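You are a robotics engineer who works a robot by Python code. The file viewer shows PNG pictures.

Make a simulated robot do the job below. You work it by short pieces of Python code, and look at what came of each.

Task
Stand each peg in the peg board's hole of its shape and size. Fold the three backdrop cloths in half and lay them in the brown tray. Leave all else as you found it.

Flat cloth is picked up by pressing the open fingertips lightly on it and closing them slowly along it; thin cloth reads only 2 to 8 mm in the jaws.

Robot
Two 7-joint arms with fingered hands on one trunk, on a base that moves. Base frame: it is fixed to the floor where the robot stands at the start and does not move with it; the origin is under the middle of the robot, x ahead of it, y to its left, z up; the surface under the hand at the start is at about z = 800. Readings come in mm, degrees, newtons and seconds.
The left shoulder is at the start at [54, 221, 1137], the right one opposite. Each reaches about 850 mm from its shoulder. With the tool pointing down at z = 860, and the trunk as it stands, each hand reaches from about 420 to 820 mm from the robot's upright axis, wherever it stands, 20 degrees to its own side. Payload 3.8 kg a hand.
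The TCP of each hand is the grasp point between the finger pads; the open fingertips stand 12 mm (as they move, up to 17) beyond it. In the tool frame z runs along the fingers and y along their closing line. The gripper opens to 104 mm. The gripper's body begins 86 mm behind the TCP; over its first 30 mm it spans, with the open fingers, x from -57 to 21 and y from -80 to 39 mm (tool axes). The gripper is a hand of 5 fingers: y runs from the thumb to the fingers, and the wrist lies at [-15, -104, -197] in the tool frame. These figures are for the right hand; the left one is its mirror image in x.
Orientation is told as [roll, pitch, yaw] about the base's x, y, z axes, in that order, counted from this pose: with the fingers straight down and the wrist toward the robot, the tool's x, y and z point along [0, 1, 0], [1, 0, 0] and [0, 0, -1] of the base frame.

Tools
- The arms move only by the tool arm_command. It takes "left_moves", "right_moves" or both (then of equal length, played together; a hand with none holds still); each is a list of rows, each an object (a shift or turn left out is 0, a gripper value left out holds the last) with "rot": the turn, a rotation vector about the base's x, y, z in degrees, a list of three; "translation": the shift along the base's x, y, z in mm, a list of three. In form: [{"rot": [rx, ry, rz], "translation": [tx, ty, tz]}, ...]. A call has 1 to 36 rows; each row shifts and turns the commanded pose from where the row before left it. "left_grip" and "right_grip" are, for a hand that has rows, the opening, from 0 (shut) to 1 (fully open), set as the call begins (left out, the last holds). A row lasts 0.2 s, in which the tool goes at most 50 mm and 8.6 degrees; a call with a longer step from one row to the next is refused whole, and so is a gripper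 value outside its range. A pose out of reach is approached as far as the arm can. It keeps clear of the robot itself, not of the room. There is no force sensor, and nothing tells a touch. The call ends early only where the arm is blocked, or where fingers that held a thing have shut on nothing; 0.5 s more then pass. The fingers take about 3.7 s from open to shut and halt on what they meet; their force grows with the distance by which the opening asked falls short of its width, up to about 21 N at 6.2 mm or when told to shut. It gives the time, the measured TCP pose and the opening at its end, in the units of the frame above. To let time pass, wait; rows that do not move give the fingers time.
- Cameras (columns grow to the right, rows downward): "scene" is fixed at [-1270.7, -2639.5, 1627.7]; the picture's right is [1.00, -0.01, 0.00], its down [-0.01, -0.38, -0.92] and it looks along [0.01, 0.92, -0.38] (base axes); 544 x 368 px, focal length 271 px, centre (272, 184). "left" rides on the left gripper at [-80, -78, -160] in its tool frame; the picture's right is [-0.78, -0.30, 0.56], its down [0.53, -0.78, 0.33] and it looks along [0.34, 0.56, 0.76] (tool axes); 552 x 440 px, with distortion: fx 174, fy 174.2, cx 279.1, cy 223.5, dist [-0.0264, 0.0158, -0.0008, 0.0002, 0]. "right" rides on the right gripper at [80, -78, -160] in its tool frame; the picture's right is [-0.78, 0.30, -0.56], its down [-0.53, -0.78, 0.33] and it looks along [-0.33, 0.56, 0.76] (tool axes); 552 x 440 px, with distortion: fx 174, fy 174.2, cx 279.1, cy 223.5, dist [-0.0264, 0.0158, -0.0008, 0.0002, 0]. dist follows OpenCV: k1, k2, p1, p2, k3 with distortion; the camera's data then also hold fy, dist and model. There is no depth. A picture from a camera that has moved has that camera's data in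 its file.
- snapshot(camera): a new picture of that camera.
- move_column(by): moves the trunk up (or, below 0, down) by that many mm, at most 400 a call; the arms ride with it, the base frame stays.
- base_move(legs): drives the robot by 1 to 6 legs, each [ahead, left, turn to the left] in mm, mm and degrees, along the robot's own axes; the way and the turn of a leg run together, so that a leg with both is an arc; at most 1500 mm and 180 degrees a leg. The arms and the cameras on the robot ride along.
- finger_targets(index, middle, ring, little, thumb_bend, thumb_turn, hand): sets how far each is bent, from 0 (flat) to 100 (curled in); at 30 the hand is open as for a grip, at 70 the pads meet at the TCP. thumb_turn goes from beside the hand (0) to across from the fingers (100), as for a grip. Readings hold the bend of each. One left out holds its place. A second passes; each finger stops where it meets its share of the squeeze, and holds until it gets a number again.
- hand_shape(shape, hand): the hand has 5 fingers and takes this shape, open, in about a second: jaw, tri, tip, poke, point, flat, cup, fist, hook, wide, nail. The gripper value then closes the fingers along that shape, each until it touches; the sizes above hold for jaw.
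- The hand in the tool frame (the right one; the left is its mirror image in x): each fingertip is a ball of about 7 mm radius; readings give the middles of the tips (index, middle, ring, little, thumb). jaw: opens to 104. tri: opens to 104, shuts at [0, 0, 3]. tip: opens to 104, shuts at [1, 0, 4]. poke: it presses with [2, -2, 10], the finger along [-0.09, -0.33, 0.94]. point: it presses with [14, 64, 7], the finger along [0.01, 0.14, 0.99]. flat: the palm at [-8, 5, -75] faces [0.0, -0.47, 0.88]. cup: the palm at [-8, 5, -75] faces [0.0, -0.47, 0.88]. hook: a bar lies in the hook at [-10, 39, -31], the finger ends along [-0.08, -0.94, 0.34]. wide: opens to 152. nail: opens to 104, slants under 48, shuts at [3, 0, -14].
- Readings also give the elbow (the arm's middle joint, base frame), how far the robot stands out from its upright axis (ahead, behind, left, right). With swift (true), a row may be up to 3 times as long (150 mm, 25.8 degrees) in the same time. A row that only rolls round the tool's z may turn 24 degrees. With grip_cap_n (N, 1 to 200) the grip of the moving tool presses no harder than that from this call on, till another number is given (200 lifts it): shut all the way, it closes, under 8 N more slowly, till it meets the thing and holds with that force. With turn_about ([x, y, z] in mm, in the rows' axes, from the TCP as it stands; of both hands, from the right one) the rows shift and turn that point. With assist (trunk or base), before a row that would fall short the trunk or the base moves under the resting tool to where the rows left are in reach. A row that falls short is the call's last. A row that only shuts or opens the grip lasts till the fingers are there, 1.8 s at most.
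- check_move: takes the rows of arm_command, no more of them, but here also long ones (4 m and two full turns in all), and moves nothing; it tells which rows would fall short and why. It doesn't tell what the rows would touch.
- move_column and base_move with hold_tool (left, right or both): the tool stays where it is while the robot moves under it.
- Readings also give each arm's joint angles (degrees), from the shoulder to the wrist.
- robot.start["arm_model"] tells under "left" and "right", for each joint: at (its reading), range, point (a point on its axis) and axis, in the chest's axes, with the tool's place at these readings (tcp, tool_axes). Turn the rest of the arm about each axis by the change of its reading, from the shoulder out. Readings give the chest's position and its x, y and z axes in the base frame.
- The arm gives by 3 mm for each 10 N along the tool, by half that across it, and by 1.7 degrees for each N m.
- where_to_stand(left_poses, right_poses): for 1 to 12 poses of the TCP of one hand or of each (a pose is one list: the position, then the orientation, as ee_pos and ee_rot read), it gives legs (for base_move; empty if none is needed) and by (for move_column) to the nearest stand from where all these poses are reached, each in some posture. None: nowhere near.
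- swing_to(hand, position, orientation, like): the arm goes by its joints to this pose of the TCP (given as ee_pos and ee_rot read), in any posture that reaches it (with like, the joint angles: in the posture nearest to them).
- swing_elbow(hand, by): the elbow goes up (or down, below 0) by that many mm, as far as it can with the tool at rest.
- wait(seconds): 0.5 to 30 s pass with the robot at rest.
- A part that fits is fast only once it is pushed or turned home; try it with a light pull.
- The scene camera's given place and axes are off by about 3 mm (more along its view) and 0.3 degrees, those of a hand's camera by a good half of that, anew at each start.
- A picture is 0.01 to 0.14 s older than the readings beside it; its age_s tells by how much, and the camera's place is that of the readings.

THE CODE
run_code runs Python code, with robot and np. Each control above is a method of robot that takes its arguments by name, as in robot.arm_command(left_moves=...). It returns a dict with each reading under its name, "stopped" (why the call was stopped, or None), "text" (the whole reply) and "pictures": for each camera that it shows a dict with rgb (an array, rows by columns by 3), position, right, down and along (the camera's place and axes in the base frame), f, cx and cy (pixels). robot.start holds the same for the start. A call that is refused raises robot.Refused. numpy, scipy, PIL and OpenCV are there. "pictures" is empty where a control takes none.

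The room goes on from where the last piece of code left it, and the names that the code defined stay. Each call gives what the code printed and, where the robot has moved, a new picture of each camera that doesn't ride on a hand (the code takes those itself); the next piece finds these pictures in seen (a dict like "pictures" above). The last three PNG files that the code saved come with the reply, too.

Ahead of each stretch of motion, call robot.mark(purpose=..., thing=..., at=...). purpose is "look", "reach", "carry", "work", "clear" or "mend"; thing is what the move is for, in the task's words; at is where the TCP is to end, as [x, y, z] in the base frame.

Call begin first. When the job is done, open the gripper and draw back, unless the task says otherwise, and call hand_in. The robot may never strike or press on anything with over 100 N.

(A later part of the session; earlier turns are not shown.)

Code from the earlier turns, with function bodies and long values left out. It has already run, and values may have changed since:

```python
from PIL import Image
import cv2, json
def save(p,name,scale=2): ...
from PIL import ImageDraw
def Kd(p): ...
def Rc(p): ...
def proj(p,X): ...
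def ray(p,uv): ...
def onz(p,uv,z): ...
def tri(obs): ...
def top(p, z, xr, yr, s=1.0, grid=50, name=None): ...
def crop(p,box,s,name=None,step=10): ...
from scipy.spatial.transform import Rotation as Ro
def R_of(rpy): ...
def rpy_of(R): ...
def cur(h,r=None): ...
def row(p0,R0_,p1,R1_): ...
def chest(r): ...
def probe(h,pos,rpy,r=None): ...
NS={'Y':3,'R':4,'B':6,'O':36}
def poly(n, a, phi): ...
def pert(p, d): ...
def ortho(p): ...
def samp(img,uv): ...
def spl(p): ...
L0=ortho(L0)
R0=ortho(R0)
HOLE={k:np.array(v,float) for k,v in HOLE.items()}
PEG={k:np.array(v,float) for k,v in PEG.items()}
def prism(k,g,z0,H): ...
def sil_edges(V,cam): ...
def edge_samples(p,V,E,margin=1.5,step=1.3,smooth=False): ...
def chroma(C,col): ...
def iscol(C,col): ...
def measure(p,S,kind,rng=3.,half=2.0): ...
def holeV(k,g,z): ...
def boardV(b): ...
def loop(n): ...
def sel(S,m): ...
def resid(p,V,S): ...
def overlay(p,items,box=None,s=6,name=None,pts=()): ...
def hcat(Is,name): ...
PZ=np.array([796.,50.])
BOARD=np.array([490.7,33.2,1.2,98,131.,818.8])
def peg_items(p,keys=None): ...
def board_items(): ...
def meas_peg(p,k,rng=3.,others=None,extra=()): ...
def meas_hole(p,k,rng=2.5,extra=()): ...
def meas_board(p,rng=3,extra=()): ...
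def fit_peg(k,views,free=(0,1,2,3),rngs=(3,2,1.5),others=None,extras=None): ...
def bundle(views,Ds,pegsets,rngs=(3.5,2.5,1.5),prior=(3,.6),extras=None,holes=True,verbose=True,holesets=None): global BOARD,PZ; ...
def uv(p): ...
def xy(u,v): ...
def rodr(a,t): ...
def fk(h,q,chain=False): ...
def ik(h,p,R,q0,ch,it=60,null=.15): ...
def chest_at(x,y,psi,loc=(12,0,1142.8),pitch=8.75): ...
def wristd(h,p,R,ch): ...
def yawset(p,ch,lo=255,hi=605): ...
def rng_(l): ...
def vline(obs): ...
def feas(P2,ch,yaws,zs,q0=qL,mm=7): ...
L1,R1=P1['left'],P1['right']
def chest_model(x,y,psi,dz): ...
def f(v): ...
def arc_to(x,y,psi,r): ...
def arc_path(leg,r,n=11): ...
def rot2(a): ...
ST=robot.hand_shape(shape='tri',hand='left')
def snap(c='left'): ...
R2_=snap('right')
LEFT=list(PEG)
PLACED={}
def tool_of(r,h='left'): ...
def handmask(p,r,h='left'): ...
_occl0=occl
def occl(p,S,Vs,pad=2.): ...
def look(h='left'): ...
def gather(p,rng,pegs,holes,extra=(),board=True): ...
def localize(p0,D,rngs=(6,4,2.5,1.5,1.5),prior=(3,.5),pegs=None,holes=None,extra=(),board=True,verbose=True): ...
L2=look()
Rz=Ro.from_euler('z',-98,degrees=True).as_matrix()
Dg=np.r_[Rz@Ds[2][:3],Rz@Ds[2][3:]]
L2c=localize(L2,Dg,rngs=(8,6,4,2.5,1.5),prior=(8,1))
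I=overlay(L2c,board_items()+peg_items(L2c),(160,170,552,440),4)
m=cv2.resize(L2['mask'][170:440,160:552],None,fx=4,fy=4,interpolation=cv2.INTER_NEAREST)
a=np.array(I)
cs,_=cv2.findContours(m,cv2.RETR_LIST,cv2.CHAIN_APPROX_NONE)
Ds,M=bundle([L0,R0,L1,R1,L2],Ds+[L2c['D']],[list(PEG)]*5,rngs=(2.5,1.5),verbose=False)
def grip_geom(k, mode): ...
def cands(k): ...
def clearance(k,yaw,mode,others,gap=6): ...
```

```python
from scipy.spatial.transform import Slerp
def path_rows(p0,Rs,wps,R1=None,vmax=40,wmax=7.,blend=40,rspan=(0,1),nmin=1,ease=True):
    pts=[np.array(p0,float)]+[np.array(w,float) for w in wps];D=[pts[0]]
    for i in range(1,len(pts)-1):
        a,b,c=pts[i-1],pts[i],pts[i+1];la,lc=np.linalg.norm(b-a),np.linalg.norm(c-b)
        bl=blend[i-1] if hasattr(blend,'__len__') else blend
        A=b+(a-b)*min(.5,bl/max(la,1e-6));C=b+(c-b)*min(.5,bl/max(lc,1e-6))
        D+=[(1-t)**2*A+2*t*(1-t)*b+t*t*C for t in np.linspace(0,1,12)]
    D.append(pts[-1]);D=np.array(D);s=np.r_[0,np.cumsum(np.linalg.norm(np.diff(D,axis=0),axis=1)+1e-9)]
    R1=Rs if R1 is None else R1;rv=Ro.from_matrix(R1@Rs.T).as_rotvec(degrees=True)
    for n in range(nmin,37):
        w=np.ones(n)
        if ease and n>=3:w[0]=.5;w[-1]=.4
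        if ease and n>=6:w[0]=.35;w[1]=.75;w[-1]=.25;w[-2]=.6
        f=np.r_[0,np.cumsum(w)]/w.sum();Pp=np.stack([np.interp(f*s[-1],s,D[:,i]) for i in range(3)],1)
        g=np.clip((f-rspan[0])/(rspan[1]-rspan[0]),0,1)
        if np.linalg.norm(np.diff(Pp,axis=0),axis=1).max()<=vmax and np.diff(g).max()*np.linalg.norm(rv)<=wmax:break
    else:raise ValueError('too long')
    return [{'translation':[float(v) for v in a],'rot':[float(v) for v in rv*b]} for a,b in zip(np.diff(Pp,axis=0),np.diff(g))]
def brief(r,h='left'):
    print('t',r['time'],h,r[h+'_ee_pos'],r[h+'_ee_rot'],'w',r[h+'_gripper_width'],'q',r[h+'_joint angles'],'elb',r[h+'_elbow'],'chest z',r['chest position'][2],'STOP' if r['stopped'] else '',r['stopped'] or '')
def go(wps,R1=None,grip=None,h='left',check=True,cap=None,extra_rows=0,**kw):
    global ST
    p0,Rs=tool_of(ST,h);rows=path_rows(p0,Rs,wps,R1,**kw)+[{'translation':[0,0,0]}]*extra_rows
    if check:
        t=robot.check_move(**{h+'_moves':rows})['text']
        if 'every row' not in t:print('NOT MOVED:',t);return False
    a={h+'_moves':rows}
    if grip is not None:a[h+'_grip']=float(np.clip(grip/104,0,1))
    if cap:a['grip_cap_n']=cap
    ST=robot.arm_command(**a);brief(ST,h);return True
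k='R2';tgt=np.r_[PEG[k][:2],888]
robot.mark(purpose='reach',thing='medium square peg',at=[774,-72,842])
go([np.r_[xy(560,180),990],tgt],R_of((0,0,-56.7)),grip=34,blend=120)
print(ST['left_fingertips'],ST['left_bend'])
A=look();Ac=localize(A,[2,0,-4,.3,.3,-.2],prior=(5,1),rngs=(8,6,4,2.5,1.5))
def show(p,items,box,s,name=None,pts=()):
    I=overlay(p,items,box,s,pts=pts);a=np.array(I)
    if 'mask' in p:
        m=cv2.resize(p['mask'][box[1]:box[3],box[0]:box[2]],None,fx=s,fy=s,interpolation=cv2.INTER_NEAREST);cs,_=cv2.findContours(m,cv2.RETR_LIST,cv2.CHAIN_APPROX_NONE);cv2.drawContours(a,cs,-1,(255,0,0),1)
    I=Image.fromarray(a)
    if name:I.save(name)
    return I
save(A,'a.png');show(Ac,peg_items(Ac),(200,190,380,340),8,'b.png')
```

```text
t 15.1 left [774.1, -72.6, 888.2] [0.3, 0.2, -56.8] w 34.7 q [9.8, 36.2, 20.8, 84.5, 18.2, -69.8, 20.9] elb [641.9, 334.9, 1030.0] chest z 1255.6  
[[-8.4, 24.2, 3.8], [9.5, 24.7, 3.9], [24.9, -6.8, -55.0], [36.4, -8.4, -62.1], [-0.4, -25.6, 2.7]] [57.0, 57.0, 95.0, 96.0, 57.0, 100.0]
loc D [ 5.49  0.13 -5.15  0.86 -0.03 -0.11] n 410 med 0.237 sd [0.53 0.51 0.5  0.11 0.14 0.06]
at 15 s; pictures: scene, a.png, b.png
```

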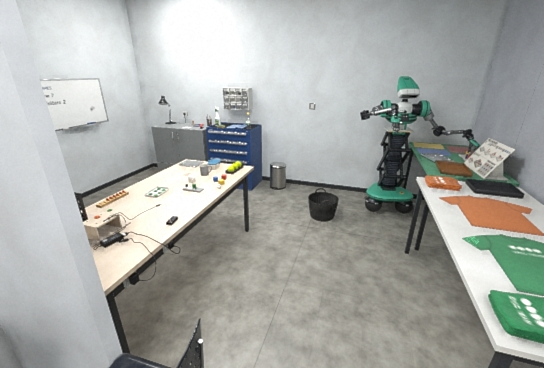

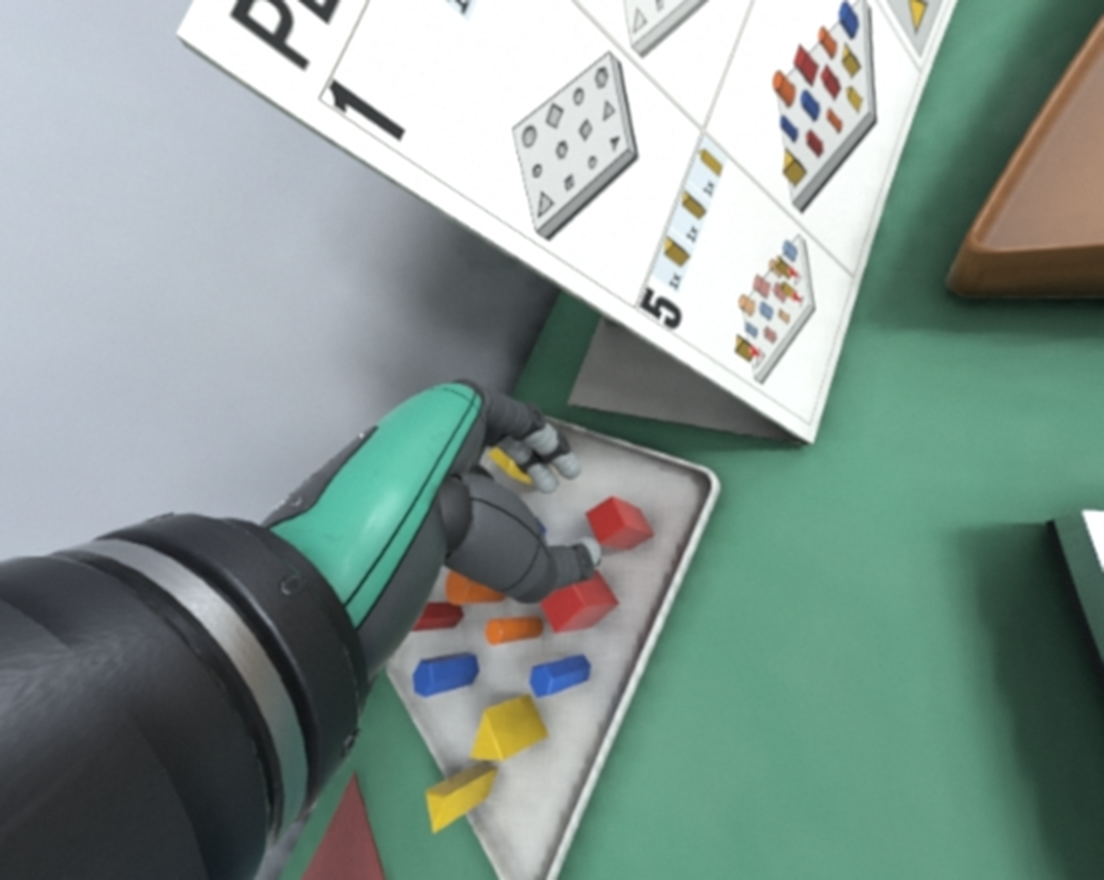

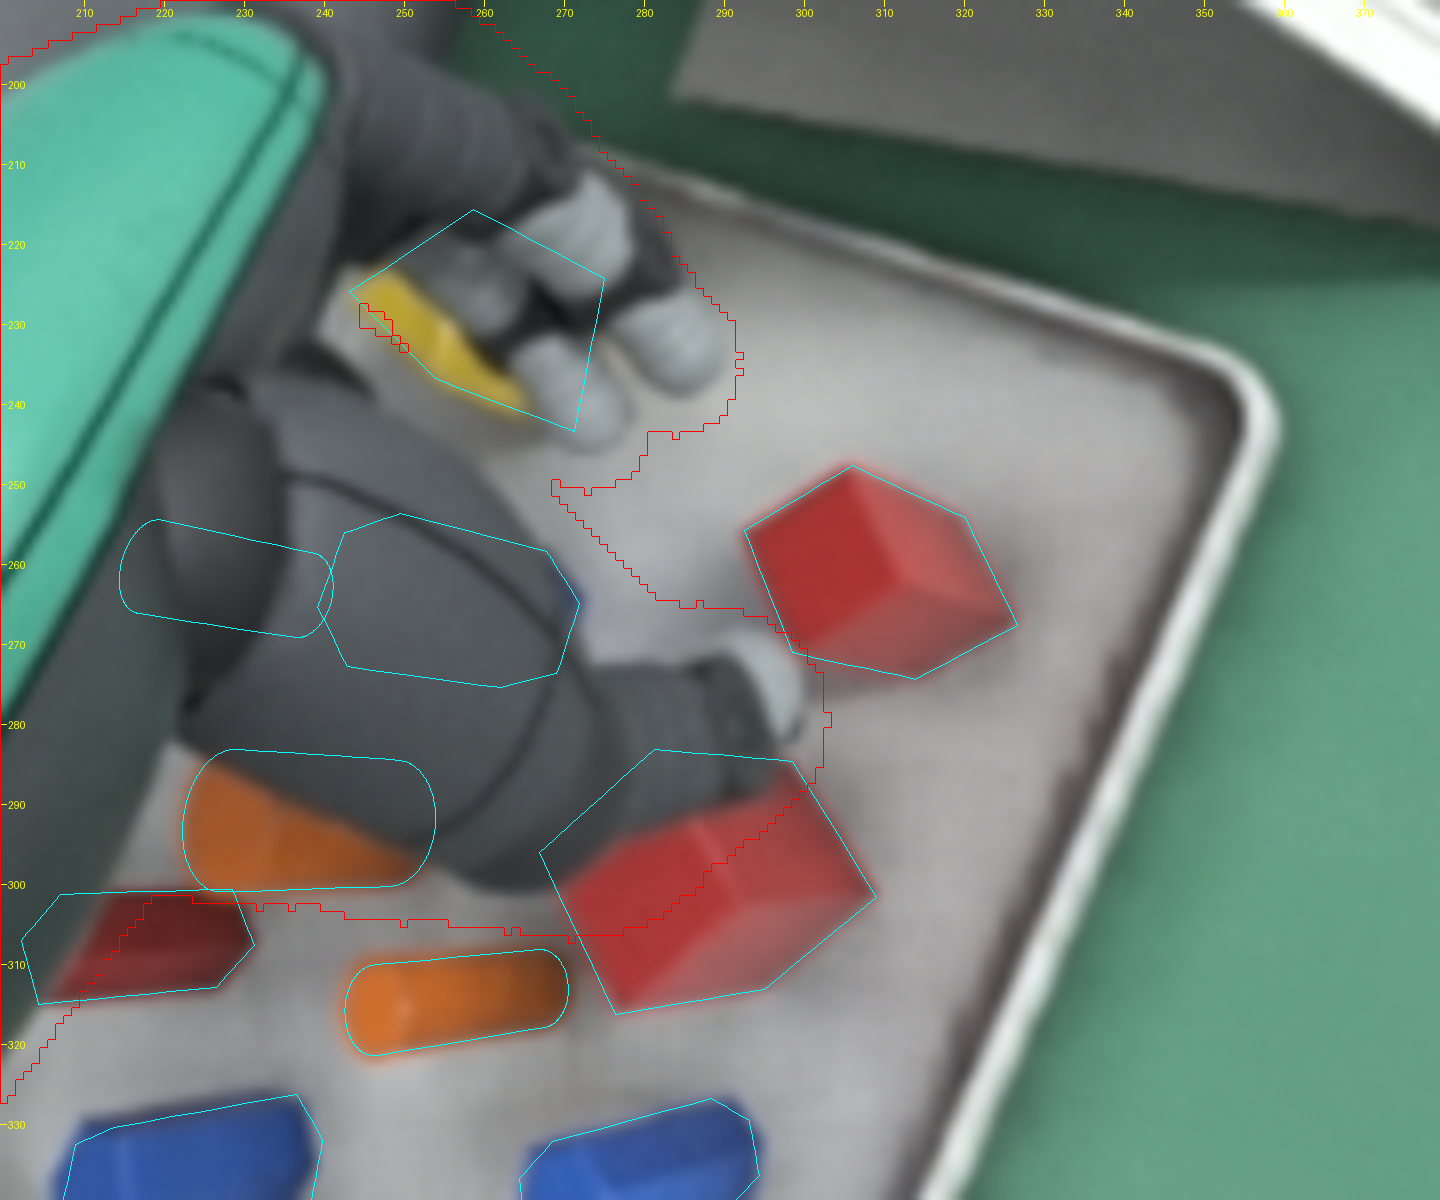

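```python
VIEWS=[L0,R0,L1,R1,L2,A];PSETS=[list(PEG)]*6
Ds,M=bundle(VIEWS,Ds+[Ac['D']],PSETS,rngs=(3,2,1.5))
Ac=pert(A,Ds[-1])
t,R=tool_of(A['r']);F=np.array(A['r']['left_fingertips'])
print('cam in tool',R.T@(A['position']-t),Rc(A)@R)
I=overlay(Ac,peg_items(Ac,['R2']),(250,215,335,295),14);d=ImageDraw.Draw(I)
for i in (0,1,4):
    X=t+R@F[i];u=(proj(A,X)-(250,215)+.5)*14;rr=7*174/((X-A['position'])@A['along'])*14
    d.ellipse([u[0]-rr,u[1]-rr,u[0]+rr,u[1]+rr],outline=(255,255,0))
I.save('a.png');overlay(Ac,peg_items(Ac),(200,295,320,425),9,'b.png')
```

```text
p 2339 rms 0.266 med 0.125
h 1824 rms 0.337 med 0.185
b 457 rms 0.098 med 0.066
D [ 0.94 -0.53 -3.21 -0.28  0.64 -0.31]
D [-2.55  1.06  6.67  0.13  0.01  0.59]
D [-0.77 -1.83 -3.87 -0.04  0.52 -0.31]
D [-3.64  1.23  5.73  0.11 -0.06  0.57]
D [ 3.44 -1.26 -2.79  0.63 -0.08 -0.17]
D [ 2.74  1.33 -2.54  0.69  0.05 -0.26]
BOARD [488.19  27.56   1.3   96.5  128.54 826.9 ] PZ [808.27  45.26]
Y1 peg [862.8  116.44   5.9   44.84] hole [426.29 -70.12   6.52 102.01] gap 0.62
Y2 peg [831.88  69.67   8.04 111.33] hole [489.82 -68.88   8.62  60.86] gap 0.58
Y3 peg [ 869.   -116.84   10.2    58.89] hole [421.06 122.04  11.18  61.21] gap 0.97
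B1 peg [798.73  25.51   7.26  15.32] hole [485.51 123.05   8.4   20.8 ] gap 1.13
B2 peg [902.27  58.86  10.24  -1.98] hole [486.89  59.32  11.48 -19.68] gap 1.23
B3 peg [863.76 -57.73  13.01  49.4 ] hole [553.85 -66.91  14.42 -18.08] gap 1.41
R1 peg [934.51  23.5    7.4   49.89] hole [423.06  57.79   8.69   0.23] gap 1.29
R2 peg [770.   -72.62  10.59  34.36] hole [488.37  -4.5   11.62  21.45] gap 1.03
R3 peg [794.83 -21.12  13.63  46.58] hole [550.81  60.71  14.32  41.56] gap 0.69
O1 peg [843.07  10.26   7.08   0.  ] hole [424.5   -6.24   8.27   0.  ] gap 1.2
O2 peg [933.76 -54.99  10.22   0.  ] hole [552.39  -2.95  11.31   0.  ] gap 1.1
O3 peg [890.16 -10.85  12.88   0.  ] hole [549.64 124.69  14.3    0.  ] gap 1.43
cam in tool [ -80.19  -76.89 -160.45] [[-0.78 -0.29  0.56]
 [ 0.53 -0.78  0.33]
 [ 0.34  0.56  0.76]]
at 15 s; pictures: a.png, b.png
```

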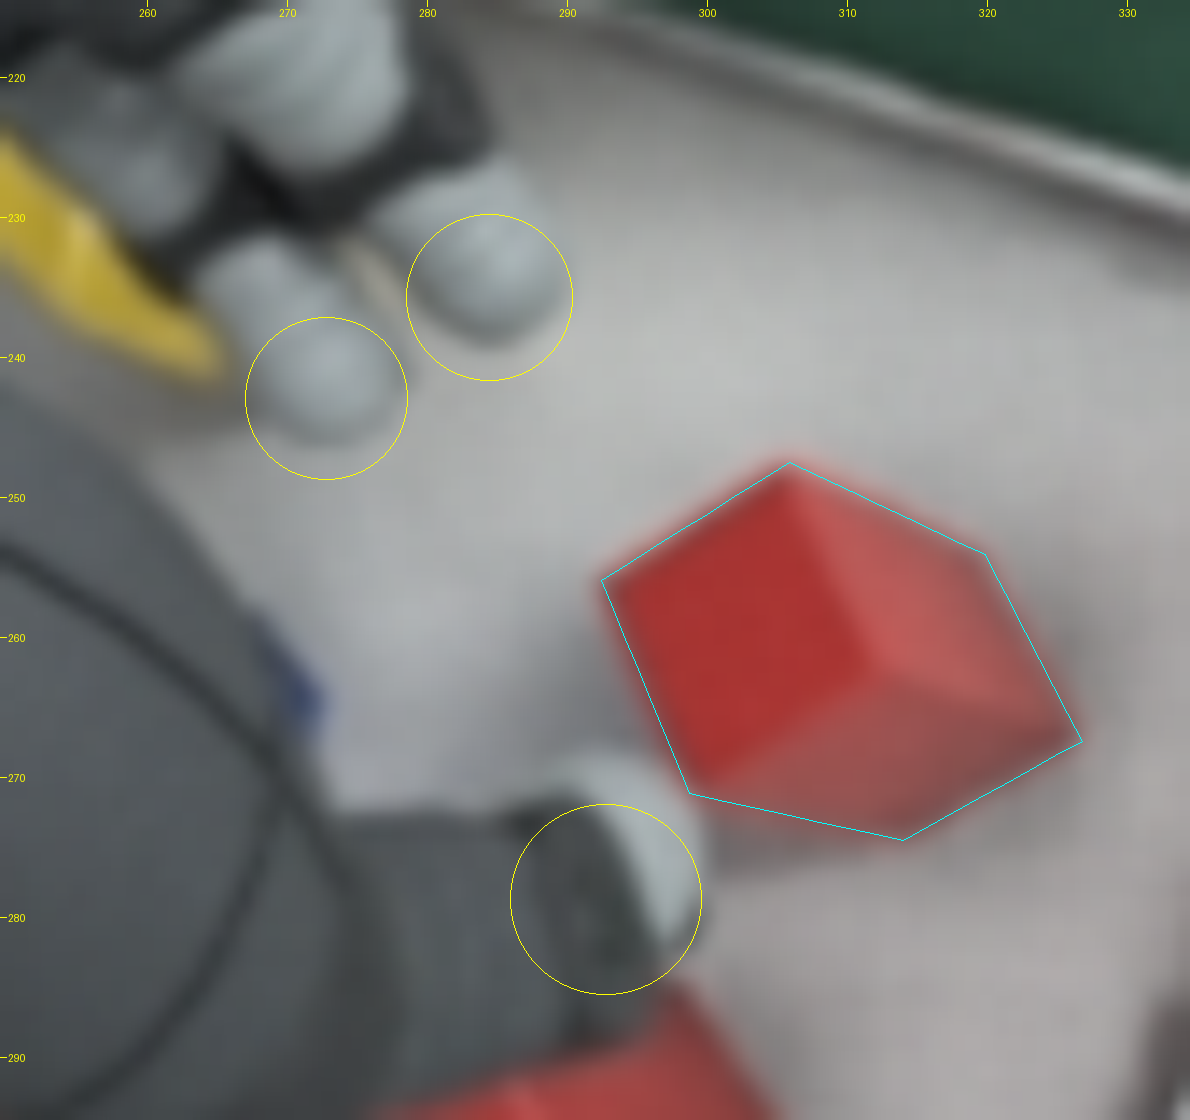

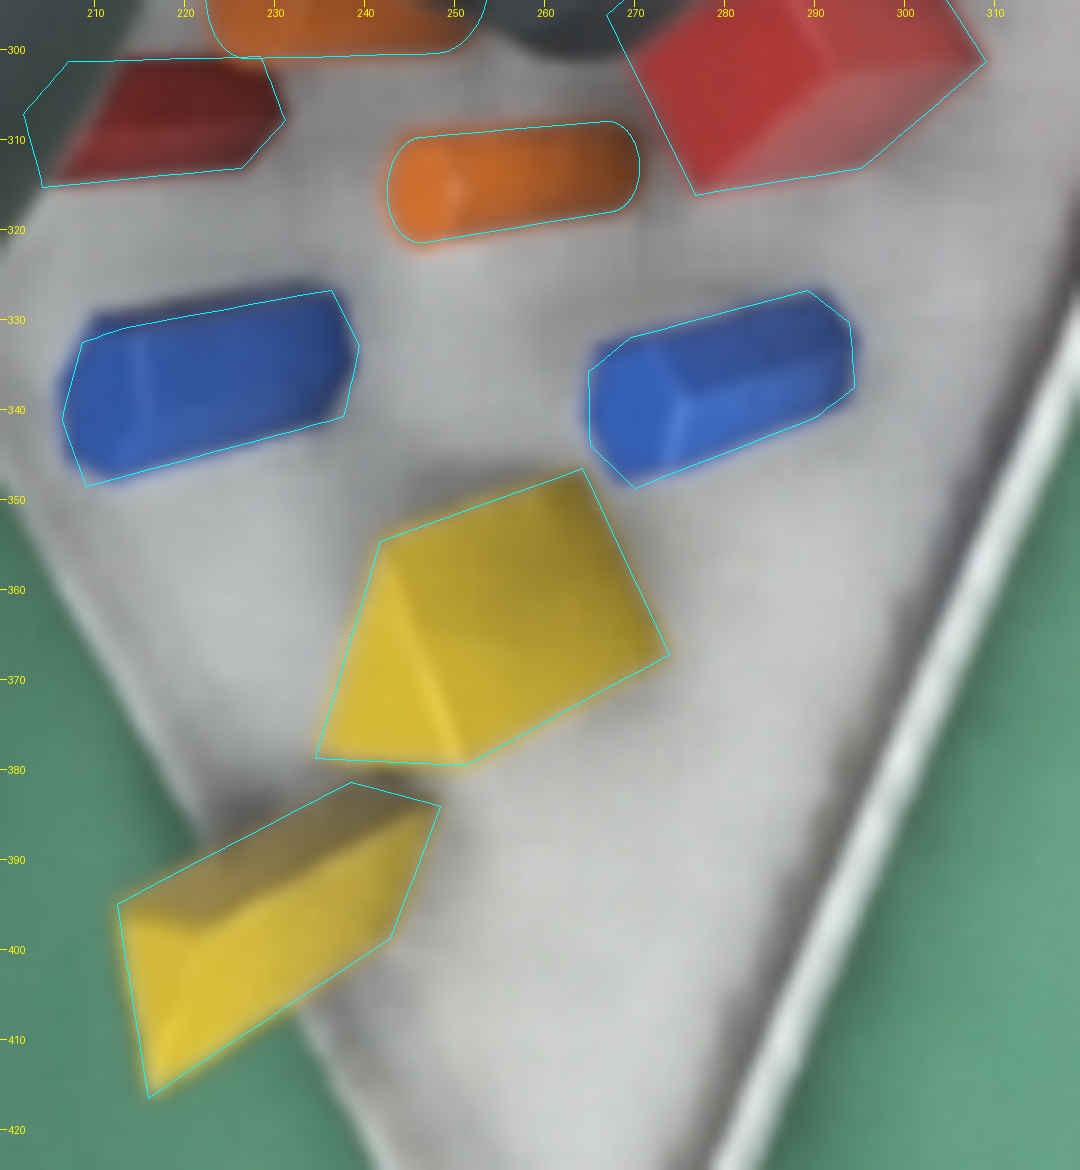

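```python
r0={k:v for k,v in robot.start.items() if k!='pictures'}
r1=dict(r0);r1.update({'left_joint angles':[42.9,24.0,-14.1,102.9,24.3,-99.0,18.3],'right_joint angles':[71.8,55.6,-57.9,110.7,-124.3,83.4,-131.4],'chest position':[-16.4,0.1,1255.4],'chest axes':[[0.9989,0,-0.0462],[0,1,0],[0.0462,0,0.9989]],'left_ee_pos':[561.4,228.1,1080.1],'left_ee_rot':[-.1,-.3,.2],'right_ee_pos':[527.7,-209.2,1101.2],'right_ee_rot':[0,.1,-.5]})
for p,r,h,s in [(L0,r0,'left',0),(R0,r0,'right',0),(L1,r1,'left',0),(R1,r1,'right',0),(L2,L2['r'],'left',1),(A,A['r'],'left',1)]:p['r']=r;p['h']=h;p['stand']=s
STAND=1;NST=8
NP=2*(7+6+7)+6+3*NST
SIG=np.r_[np.tile(np.r_[[.3]*7,[1.5]*3,[.2]*3,[.15]*7],2),[1.5]*3,[.15]*3,np.tile([2.5,2.5,.25],NST)]
MU=np.zeros(NP);MU[7:10]=[1.4,-2.0,.9];SIG[7:10]=1.0
def Gmat(h,r,campos,stand):
    G=np.zeros((6,NP));c,Cx=chest(r);pp,RR,pts,ax=fk(h,r[h+'_joint angles'],True)
    pts=pts@Cx.T+c;ax=ax@Cx.T;Rt=Cx@RR;o=0 if h=='left' else 20;k=np.pi/180
    tcp=Cx@pp+c;ms=[((pts[1]+pts[3])/2,2.5,2),((pts[3]+pts[5])/2,2,3),((pts[5]+tcp)/2,1.5,6)]
    for i in range(7):
        col=np.r_[np.cross(ax[i],campos-pts[i])*k,ax[i]];G[:,o+i]=col
        G[:,o+13+i]=col*sum(np.cross(m-pts[i],[0,0,-9.81*w])@ax[i]/1000 for m,w,j in ms if j>=i)/[12,12,6,6,2,2,2][i]
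    G[:3,o+7:o+10]=Rt;G[3:,o+10:o+13]=Rt
    G[:3,40:43]=Cx
    for i in range(3):G[:,43+i]=np.r_[np.cross(Cx[:,i],campos-c)*k,Cx[:,i]]
    b=46+3*stand;bp=np.r_[r['robot x, y, heading'][:2],0]
    G[0,b]=1;G[1,b+1]=1;G[:,b+2]=np.r_[np.cross([0,0,1.],campos-bp)*k,0,0,1]
    return G
NOISE=np.array([.5]*3+[.08]*3)
def Gv(p):return Gmat(p['h'],p['r'],p['position'],p['stand'])
def bundle(views,Ds,pegsets,rngs=(2.5,1.5),verbose=True):
    global BOARD,PZ,TH,THC
    Ds=[np.array(d,float) for d in Ds];hk=list(HOLE);pk=list(PEG);nv=len(views)
    G=np.concatenate([Gv(p) for p in views]);Sg=(G*SIG**2)@G.T+np.diag(np.tile(NOISE,nv)**2);Si=np.linalg.inv(Sg);m0=G@MU
    for rng in rngs:
        M=[]
        for n,p0 in enumerate(views):
            spl(p0);p=pert(p0,Ds[n]);ex=p0.get('extra',[]);occ=list(p0.get('placed',{}).values())+list(ex)
            for k in pegsets[n]:
                S=meas_peg(p,k,rng,pegsets[n],ex)
                if S is not None:M.append((n,'p',k,S))
            for k in hk:
                if k in p0.get('placed',{}):continue
                S=meas_hole(p,k,rng,occ)
                if S is not None:M.append((n,'h',k,S))
            S=meas_board(p,rng,occ)
            if S is not None:M.append((n,'b',None,S))
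        x0=np.r_[np.concatenate(Ds),np.concatenate([HOLE[k] for k in hk]),np.concatenate([PEG[k] for k in pk]),BOARD,PZ]
        o1=6*nv;o2=o1+4*len(hk);o3=o2+4*len(pk)
        def one(v,m):
            n,t,k,S=m;p=pert(views[n],v[6*n:6*n+6]);b=v[o3:o3+6]
            if t=='p':i=o2+4*pk.index(k);V=prism(k,v[i:i+4],*v[o3+6:o3+8])
            elif t=='h':i=o1+4*hk.index(k);V=holeV(k,v[i:i+4],b[5])
            else:V=boardV(b)
            return resid(p,V,S)/{'p':.7,'h':.9,'b':.4}[t]
        def idx(m):
            n,t,k,S=m;I=list(range(6*n,6*n+6))
            if t=='p':i=o2+4*pk.index(k);I+=list(range(i,i+(3 if k[0]=='O' else 4)))+[o3+6,o3+7]
            elif t=='h':i=o1+4*hk.index(k);I+=list(range(i,i+(3 if k[0]=='O' else 4)))+[o3+5]
            else:I+=list(range(o3,o3+6))
            return I
        v=x0.copy()
        for it in range(4):
            A_=np.eye(len(v))*1e-4;A_[:o1,:o1]=Si;g=np.zeros(len(v));g[:o1]=Si@(v[:o1]-m0);rs=[]
            for m in M:
                r=one(v,m);I=idx(m);J=np.zeros((len(r),len(I)))
                for c,i in enumerate(I):
                    w=v.copy();w[i]+=1e-3;J[:,c]=(one(w,m)-r)/1e-3
                wt=1/(1+(r/(.6 if rng<2 else 1.5))**2)
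                A_[np.ix_(I,I)]+=J.T@(J*wt[:,None]);g[I]+=J.T@(wt*r);rs.append(r*{'p':.7,'h':.9,'b':.4}[m[1]])
            v-=np.linalg.solve(A_,g)
        Ds=[v[6*n:6*n+6].copy() for n in range(nv)]
        for i,k in enumerate(hk):HOLE[k]=v[o1+4*i:o1+4*i+4].copy()
        for i,k in enumerate(pk):PEG[k]=v[o2+4*i:o2+4*i+4].copy()
        BOARD=v[o3:o3+6].copy();PZ=v[o3+6:o3+8].copy()
    Kk=(SIG**2)[:,None]*G.T@Si;TH=MU+Kk@(np.concatenate(Ds)-m0);THC=np.diag(SIG**2)-Kk@G*SIG**2
    if verbose:
        for t in 'phb':
            r=np.concatenate([a for a,m in zip(rs,M) if m[1]==t] or [[0]]);print(t,len(r),'rms',np.sqrt(np.mean(r**2)).round(3),'med',np.median(np.abs(r)).round(3))
        for d,p in zip(Ds,views):print('D',d,'res',d-Gv(p)@TH)
        print('BOARD',BOARD,'PZ',PZ,'mount',TH[7:13],'sd z',np.sqrt(np.diag(np.linalg.inv(A_)))[-3:])
        for k in pk:print(k,'peg',PEG[k],'hole',HOLE[k],'gap',round(HOLE[k][2]-PEG[k][2],2))
    return Ds,M
def research(k,vs):
    best=None;g0=PEG[k].copy()
    for ph in np.arange(0,360/NS[k[0]],10):
        PEG[k]=g0.copy();PEG[k][3]=ph;r=fit_peg(k,vs,rngs=(2.5,1.5))
        print('  ',k,PEG[k],np.array(r))
        if r and (best is None or r[2]<best[0][2]):best=(r,PEG[k].copy())
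    PEG[k]=best[1]
vs=[pert(p,d) for p,d in zip(VIEWS,Ds)]
for k in ['B1','B2','B3']:research(k,vs)
Ds,M=bundle(VIEWS,Ds,PSETS)
Ac=pert(A,Ds[-1]);overlay(Ac,peg_items(Ac),(200,295,320,365),12,'b.png')
```

```text
B1 [798.72  25.34   7.61  -1.53] [  0.26 166.     0.02]
   B1 [798.59  25.44   7.57   4.67] [  0.3  169.     0.03]
   B1 [798.74  25.49   7.29  15.02] [  0.33 162.     0.04]
   B1 [798.77  25.46   7.12  23.95] [  0.35 159.     0.04]
   B1 [798.81  25.35   7.41  50.02] [  0.26 163.     0.02]
   B1 [798.8   25.34   7.43  50.87] [  0.25 162.     0.02]
   B2 [902.41  58.81  10.2   -1.17] [  0.45 144.     0.06]
   B2 [902.35  58.79  10.18  -0.54] [  0.43 142.     0.05]
   B2 [902.84  58.57   9.81  41.45] [  0.38 144.     0.05]
   B2 [902.88  58.55   9.88  43.35] [  0.38 142.     0.05]
   B2 [902.96  58.57   9.94  44.48] [  0.37 142.     0.05]
   B2 [903.03  58.58  10.03  45.86] [  0.38 145.     0.05]
   B3 [863.7  -57.75  13.06  -9.7 ] [  0.28 155.     0.03]
   B3 [864.06 -57.75  12.96  11.74] [  0.42 153.     0.05]
   B3 [864.36 -57.96  12.72  17.47] [  0.46 155.     0.06]
   B3 [863.9  -57.81  12.89  39.85] [  0.42 156.     0.05]
   B3 [863.66 -57.68  13.06  48.88] [  0.27 153.     0.02]
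   B3 [863.74 -57.73  13.    49.35] [  0.29 154.     0.03]
p 2336 rms 0.25 med 0.115
h 1821 rms 0.342 med 0.208
b 457 rms 0.078 med 0.05
D [-0.64  1.57 -7.15 -0.12  0.75 -0.16] res [ 0.26  0.01 -0.12 -0.02 -0.   -0.01]
D [-3.14  3.4   2.56  0.15  0.16  0.74] res [0.04 0.06 0.19 0.02 0.   0.01]
D [-1.28  1.45 -7.73 -0.09  0.75 -0.17] res [-0.22 -0.01 -0.2   0.   -0.01 -0.  ]
D [-3.27  3.57  2.35  0.11  0.17  0.73] res [-0.1  -0.04 -0.06 -0.02  0.01  0.01]
D [ 2.3   0.34 -7.43  0.75 -0.01 -0.04] res [-0.05 -0.04  0.11 -0.01  0.    0.02]
D [ 1.61  4.16 -7.91  0.74  0.08 -0.06] res [ 0.06  0.03  0.08  0.02  0.   -0.02]
BOARD [486.28  30.41   1.45  96.64 128.65 822.29] PZ [802.69  45.32] mount [ 1.5  -1.58  1.41 -0.02 -0.07  0.08] sd z [2.21 2.29 0.22]
Y1 peg [861.17 120.34   5.88  45.32] hole [424.63 -67.63   6.54 102.19] gap 0.66
Y2 peg [830.42  73.4    8.05 111.49] hole [488.21 -66.32   8.6   61.12] gap 0.55
Y3 peg [ 867.83 -113.17   10.21   59.21] hole [418.86 124.73  11.21  61.46] gap 1.01
B1 peg [797.44  28.91   7.43  50.93] hole [483.43 125.97   8.39  21.03] gap 0.95
B2 peg [901.44  62.47   9.95  44.63] hole [484.98  62.12  11.5  -19.37] gap 1.54
B3 peg [862.57 -54.08  13.03  49.54] hole [552.32 -64.08  14.5  -17.2 ] gap 1.47
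R1 peg [933.22  27.47   7.43  50.15] hole [421.07  60.47   8.66   0.36] gap 1.23
R2 peg [768.89 -69.26  10.6   34.53] hole [486.62  -1.76  11.66  21.63] gap 1.05
R3 peg [793.63 -17.65  13.66  46.91] hole [548.99  63.68  14.34  41.67] gap 0.68
O1 peg [841.78  13.94   7.09   0.  ] hole [422.64  -3.62   8.29   0.  ] gap 1.19
O2 peg [932.47 -51.15  10.2    0.  ] hole [550.67  -0.09  11.37   0.  ] gap 1.17
O3 peg [888.87  -7.11  12.89   0.  ] hole [547.64 127.75  14.33   0.  ] gap 1.44
at 15 s; pictures: b.png
```

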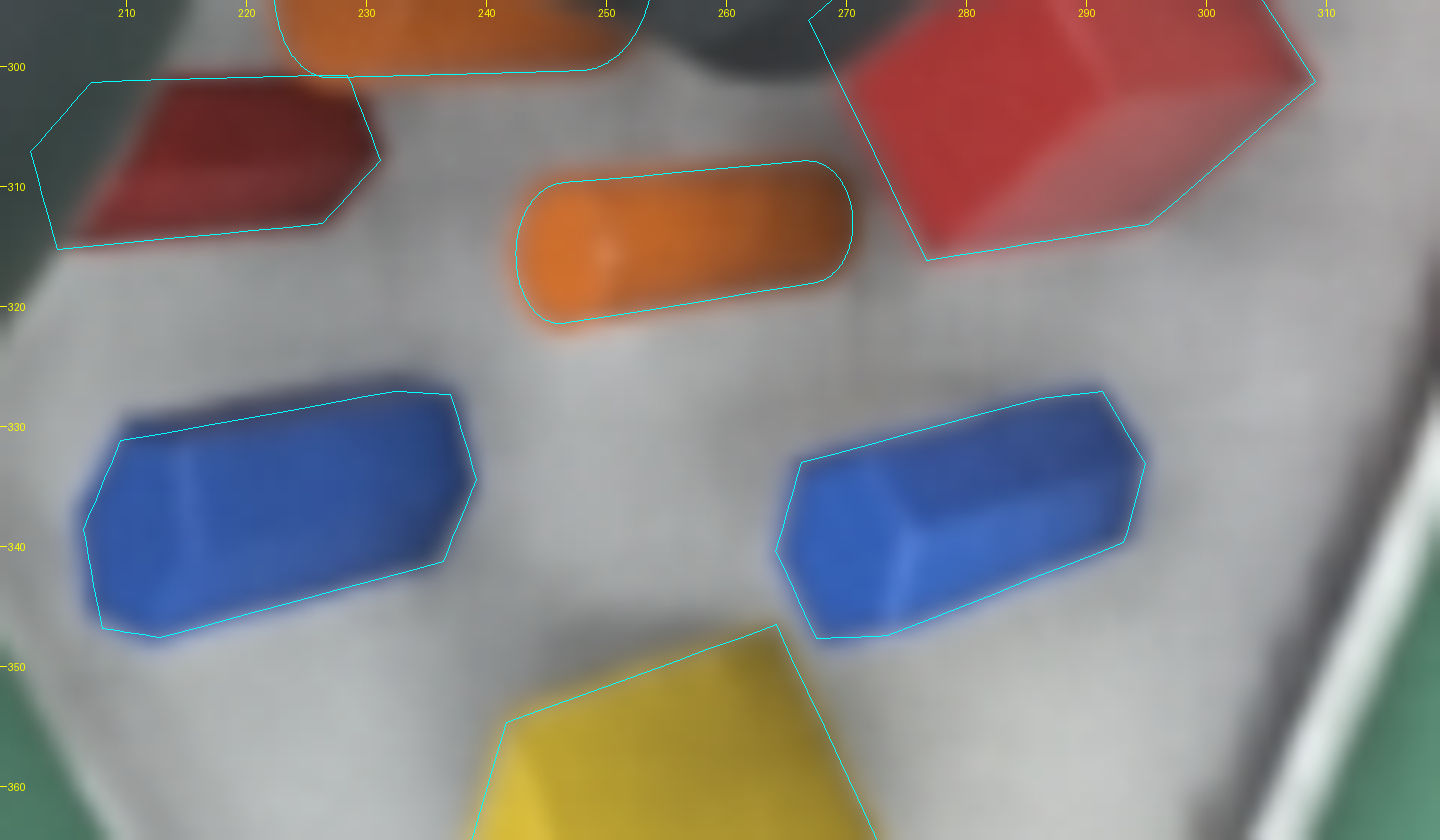

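```python
_measure0=measure
def measure(p,S,kind,rng=3.,half=2.0):
    S=_measure0(p,S,kind,rng,half)
    if kind not in 'ROYB' or len(S['u'])==0:return S
    img=spl(p);ds=np.arange(-3,3.01,.25);tn=np.c_[-S['n'][:,1],S['n'][:,0]][:,None,:]*.5
    pts=S['m'][:,None,:]+S['n'][:,None,:]*ds[None,:,None]
    C=(samp(img,pts)*2+samp(img,pts+tn)+samp(img,pts-tn))/4
    ci=C[:,6];co=C[:,20];d=co-ci;d/=np.linalg.norm(d,axis=1)[:,None]+1e-9
    g=np.gradient((C*d[:,None,:]).sum(-1),axis=1)*4;off=np.zeros(len(g))
    for m in range(len(g)):
        a=7+int(np.argmax(g[m,7:19]));lo,hi=a-5,a+6;ww=np.maximum(g[m,lo:hi]-.5*g[m,a],0)+1e-9
        off[m]=(ww*ds[lo:hi]).sum()/ww.sum()
    S['m']=S['m']+S['n']*off[:,None];S['off']=S['off']+off
    return S
Ds,M=bundle(VIEWS,Ds,PSETS,rngs=(2,1.5,1.5,1.5))
Ac=pert(A,Ds[-1]);overlay(Ac,peg_items(Ac),(200,240,335,365),9,'b.png',pts=[m[3] for m in M if m[0]==5])
```

```text
p 2328 rms 0.235 med 0.111
h 1823 rms 0.335 med 0.204
b 457 rms 0.08 med 0.053
D [-0.6   1.27 -6.74 -0.09  0.71 -0.16] res [ 0.31 -0.01 -0.14 -0.01  0.   -0.01]
D [-3.19  3.18  2.82  0.15  0.11  0.75] res [0.14 0.06 0.13 0.02 0.01 0.01]
D [-1.32  1.21 -7.27 -0.07  0.71 -0.16] res [-0.25 -0.   -0.21 -0.01 -0.   -0.  ]
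D [-3.53  3.36  2.76  0.1   0.11  0.74] res [-0.21 -0.05 -0.   -0.02  0.    0.01]
D [ 2.24  0.57 -6.96  0.69 -0.04 -0.04] res [-0.05 -0.05  0.12 -0.02 -0.01  0.01]
D [ 1.51  4.21 -7.14  0.68  0.04 -0.07] res [ 0.06  0.04  0.12  0.02  0.01 -0.02]
BOARD [486.55  30.21   1.46  96.7  128.74 822.47] PZ [802.2   45.94] mount [ 1.49 -1.56  1.4  -0.02 -0.07  0.08] sd z [2.21 2.29 0.22]
Y1 peg [862.08 120.4    6.06  47.15] hole [424.86 -67.86   6.54 102.19] gap 0.48
Y2 peg [830.95  73.57   8.15 111.76] hole [488.46 -66.55   8.6   61.09] gap 0.45
Y3 peg [ 868.77 -113.6    10.39   58.67] hole [419.08 124.6   11.22  61.47] gap 0.83
B1 peg [798.03  28.98   7.69  54.75] hole [483.68 125.84   8.39  20.96] gap 0.71
B2 peg [903.21  62.04  10.61  34.45] hole [485.23  61.95  11.5  -19.37] gap 0.89
B3 peg [862.68 -53.93  13.57  55.02] hole [552.62 -64.3   14.5  -17.26] gap 0.94
R1 peg [933.33  27.24   7.62  51.6 ] hole [421.28  60.29   8.68   0.4 ] gap 1.06
R2 peg [769.35 -69.49  10.76  35.25] hole [486.88  -1.96  11.66  21.67] gap 0.9
R3 peg [793.92 -17.74  13.74  46.75] hole [549.28  63.52  14.35  41.72] gap 0.61
O1 peg [842.27  13.89   7.51   0.  ] hole [422.88  -3.85   8.29   0.  ] gap 0.78
O2 peg [933.12 -51.15  10.44   0.  ] hole [550.98  -0.25  11.36   0.  ] gap 0.92
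O3 peg [889.42  -7.25  13.36   0.  ] hole [547.93 127.62  14.31   0.  ] gap 0.96
at 15 s; pictures: b.png
```

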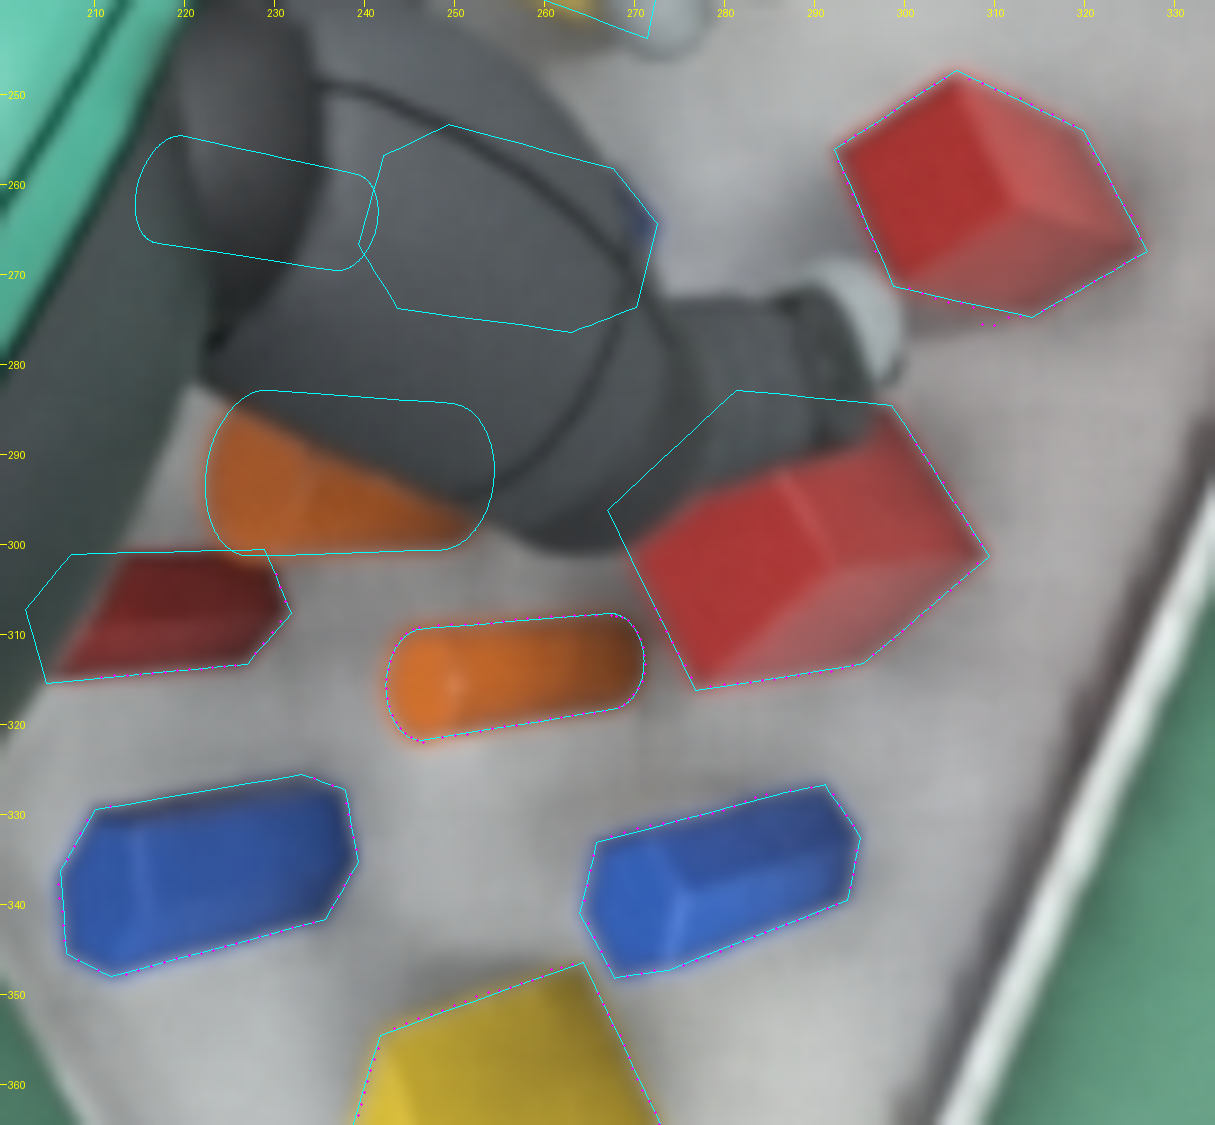

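```python
Rm=Ro.from_matrix([ (Rc(p)@tool_of(p['r'])[1]) for p in (L0,L1,L2,A)]).mean().as_matrix()   # cam <- tool
print(Rm.round(4).tolist())
def true_tool(p):
    R=Rc(p).T@Rm
    return p['position']-R@(np.array([-80,-78,-160.])+TH[7:10]),R
def told_tool(p):
    p=p.get('raw',p);R=Rc(p).T@Rm
    return p['position']-R@np.array([-80,-78,-160.]),R
_look0=look
def look(h='left'):
    p=_look0(h);p['h']=h;p['stand']=STAND;p['placed']=dict(PLACED);return p
def rel(p0,R0_,wps,R1=None,grip=None,cap=None,h='left',extra_rows=0,check=True,**kw):
    # moves by the difference between true poses
    global ST
    rows=path_rows(p0,R0_,wps,R1,**kw)+[{'translation':[0,0,0]}]*extra_rows
    if check:
        t=robot.check_move(**{h+'_moves':rows})['text']
        if 'every row' not in t:print('NOT MOVED:',t);return False
    a={h+'_moves':rows}
    if grip is not None:a[h+'_grip']=float(np.clip(grip/104,0,1))
    if cap:a['grip_cap_n']=cap
    ST=robot.arm_command(**a);brief(ST,h);return not ST['stopped']
def grip(w,h='left',cap=None,n=1):
    global ST
    a={h+'_moves':[{'translation':[0,0,0]}]*n,h+'_grip':float(np.clip(w/104,0,1))}
    if cap:a['grip_cap_n']=cap
    ST=robot.arm_command(**a);brief(ST,h);print('  tips',[ST[h+'_fingertips'][i] for i in (0,1,4)],ST[h+'_bend'])
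def grasp_pose(k,yaw0,mode='',depth=11):
    ph=PEG[k][3]+(180 if mode=='A' else 0);st=360/NS[k[0]]
    yaw=yaw0 if k[0]=='O' else yaw0+(ph-yaw0+st/2)%st-st/2
    R=R_of((0,0,yaw));t,f=grip_geom(k,mode)
    return np.r_[PEG[k][:2],PZ[0]+PZ[1]-depth+3.5]+R@np.array([0.3,(t+f)/2+.4,0]),R
Ac['raw']=A
t,R=true_tool(Ac);g,Rg=grasp_pose('R2',-56);print(t,rpy_of(R),g,rpy_of(Rg))
rel(t,R,[g+[0,0,24],g],Rg,vmax=14,blend=10,rspan=(0,.5))
B=look();Bc=localize(B,Gv(B)@TH,rngs=(3,2,1.5),prior=(1,.15));t,R=true_tool(Bc);print('true',t,rpy_of(R),'pred',Gv(B)@TH)
show(Bc,peg_items(Bc),(220,200,340,310),10,'a.png')
```

```text
[[-0.7757, -0.2944, 0.5582], [0.5341, -0.7773, 0.3324], [0.336, 0.556, 0.7603]]
[775.6  -69.88 882.62] [  0.64   0.75 -56.85] [769.82 -69.64 840.64] [  0.     0.   -54.75]
t 16.5 left [769.0, -73.0, 846.4] [-0.4, -0.6, -54.4] w 34.7 q [8.9, 32.9, 19.7, 81.1, 14.3, -63.8, 24.2] elb [628.0, 339.1, 1018.9] chest z 1255.6  
loc D [ 1.7   4.42 -7.17  0.64  0.06 -0.03] n 380 med 0.093 sd [0.3  0.27 0.35 0.07 0.09 0.04]
true [770.49 -69.81 840.86] [ -0.07  -0.02 -54.5 ] pred [ 1.26  4.67 -7.35  0.66  0.03 -0.07]
at 16 s; pictures: scene, a.png
```

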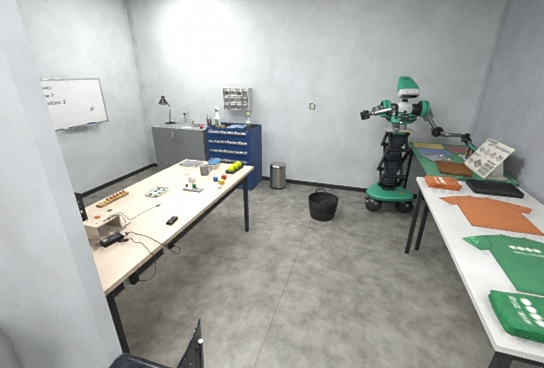

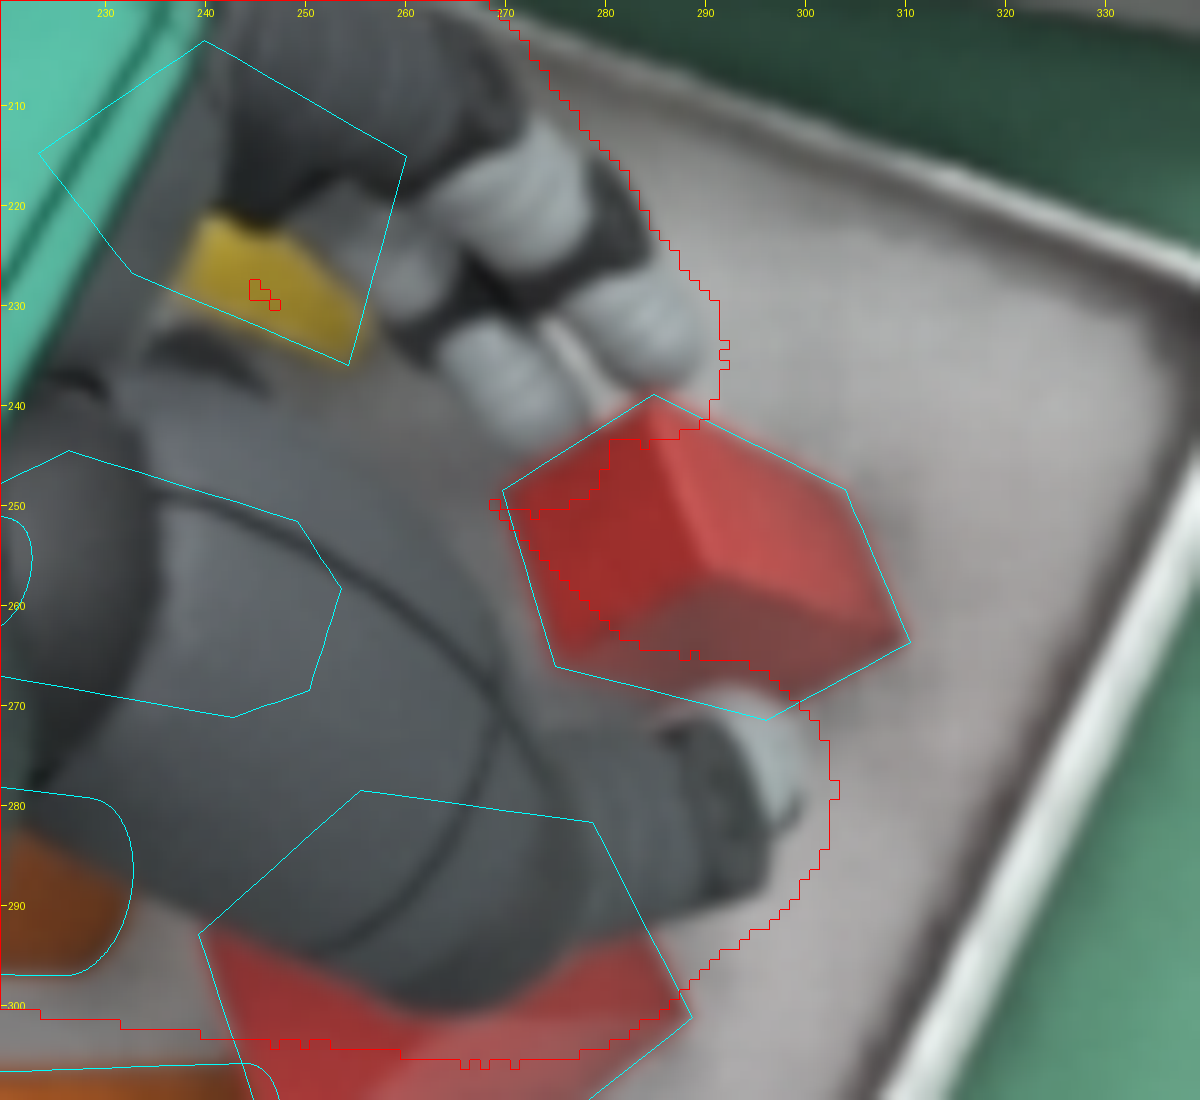

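```python
VIEWS.append(B);Ds.append(Bc['D']);PSETS.append(list(LEFT))
grip(0,cap=8)
C=look();Cc=localize(C,Bc['D'],rngs=(2,1.5),prior=(1,.15),pegs=[k for k in LEFT if k!='R2']);print(true_tool(Cc)[0])
show(Cc,peg_items(Cc,['R2']),(250,215,330,295),14,'a.png')
```

```text
t 18.0 left [768.8, -72.8, 845.5] [-0.4, -0.6, -54.4] w 17.9 q [8.9, 32.9, 19.6, 81.0, 14.2, -63.7, 24.2] elb [627.9, 339.1, 1018.0] chest z 1255.6  
  tips [[-8.4, 14.5, 4.2], [8.4, 14.7, 4.7], [0.5, -17.8, 3.4]] [64.0, 64.0, 98.0, 99.0, 62.0, 100.0]
loc D [ 2.13  4.41 -7.35  0.65  0.09 -0.03] n 348 med 0.097 sd [0.34 0.27 0.4  0.08 0.09 0.04]
[770.45 -69.68 839.81]
at 18 s; pictures: scene, a.png
```

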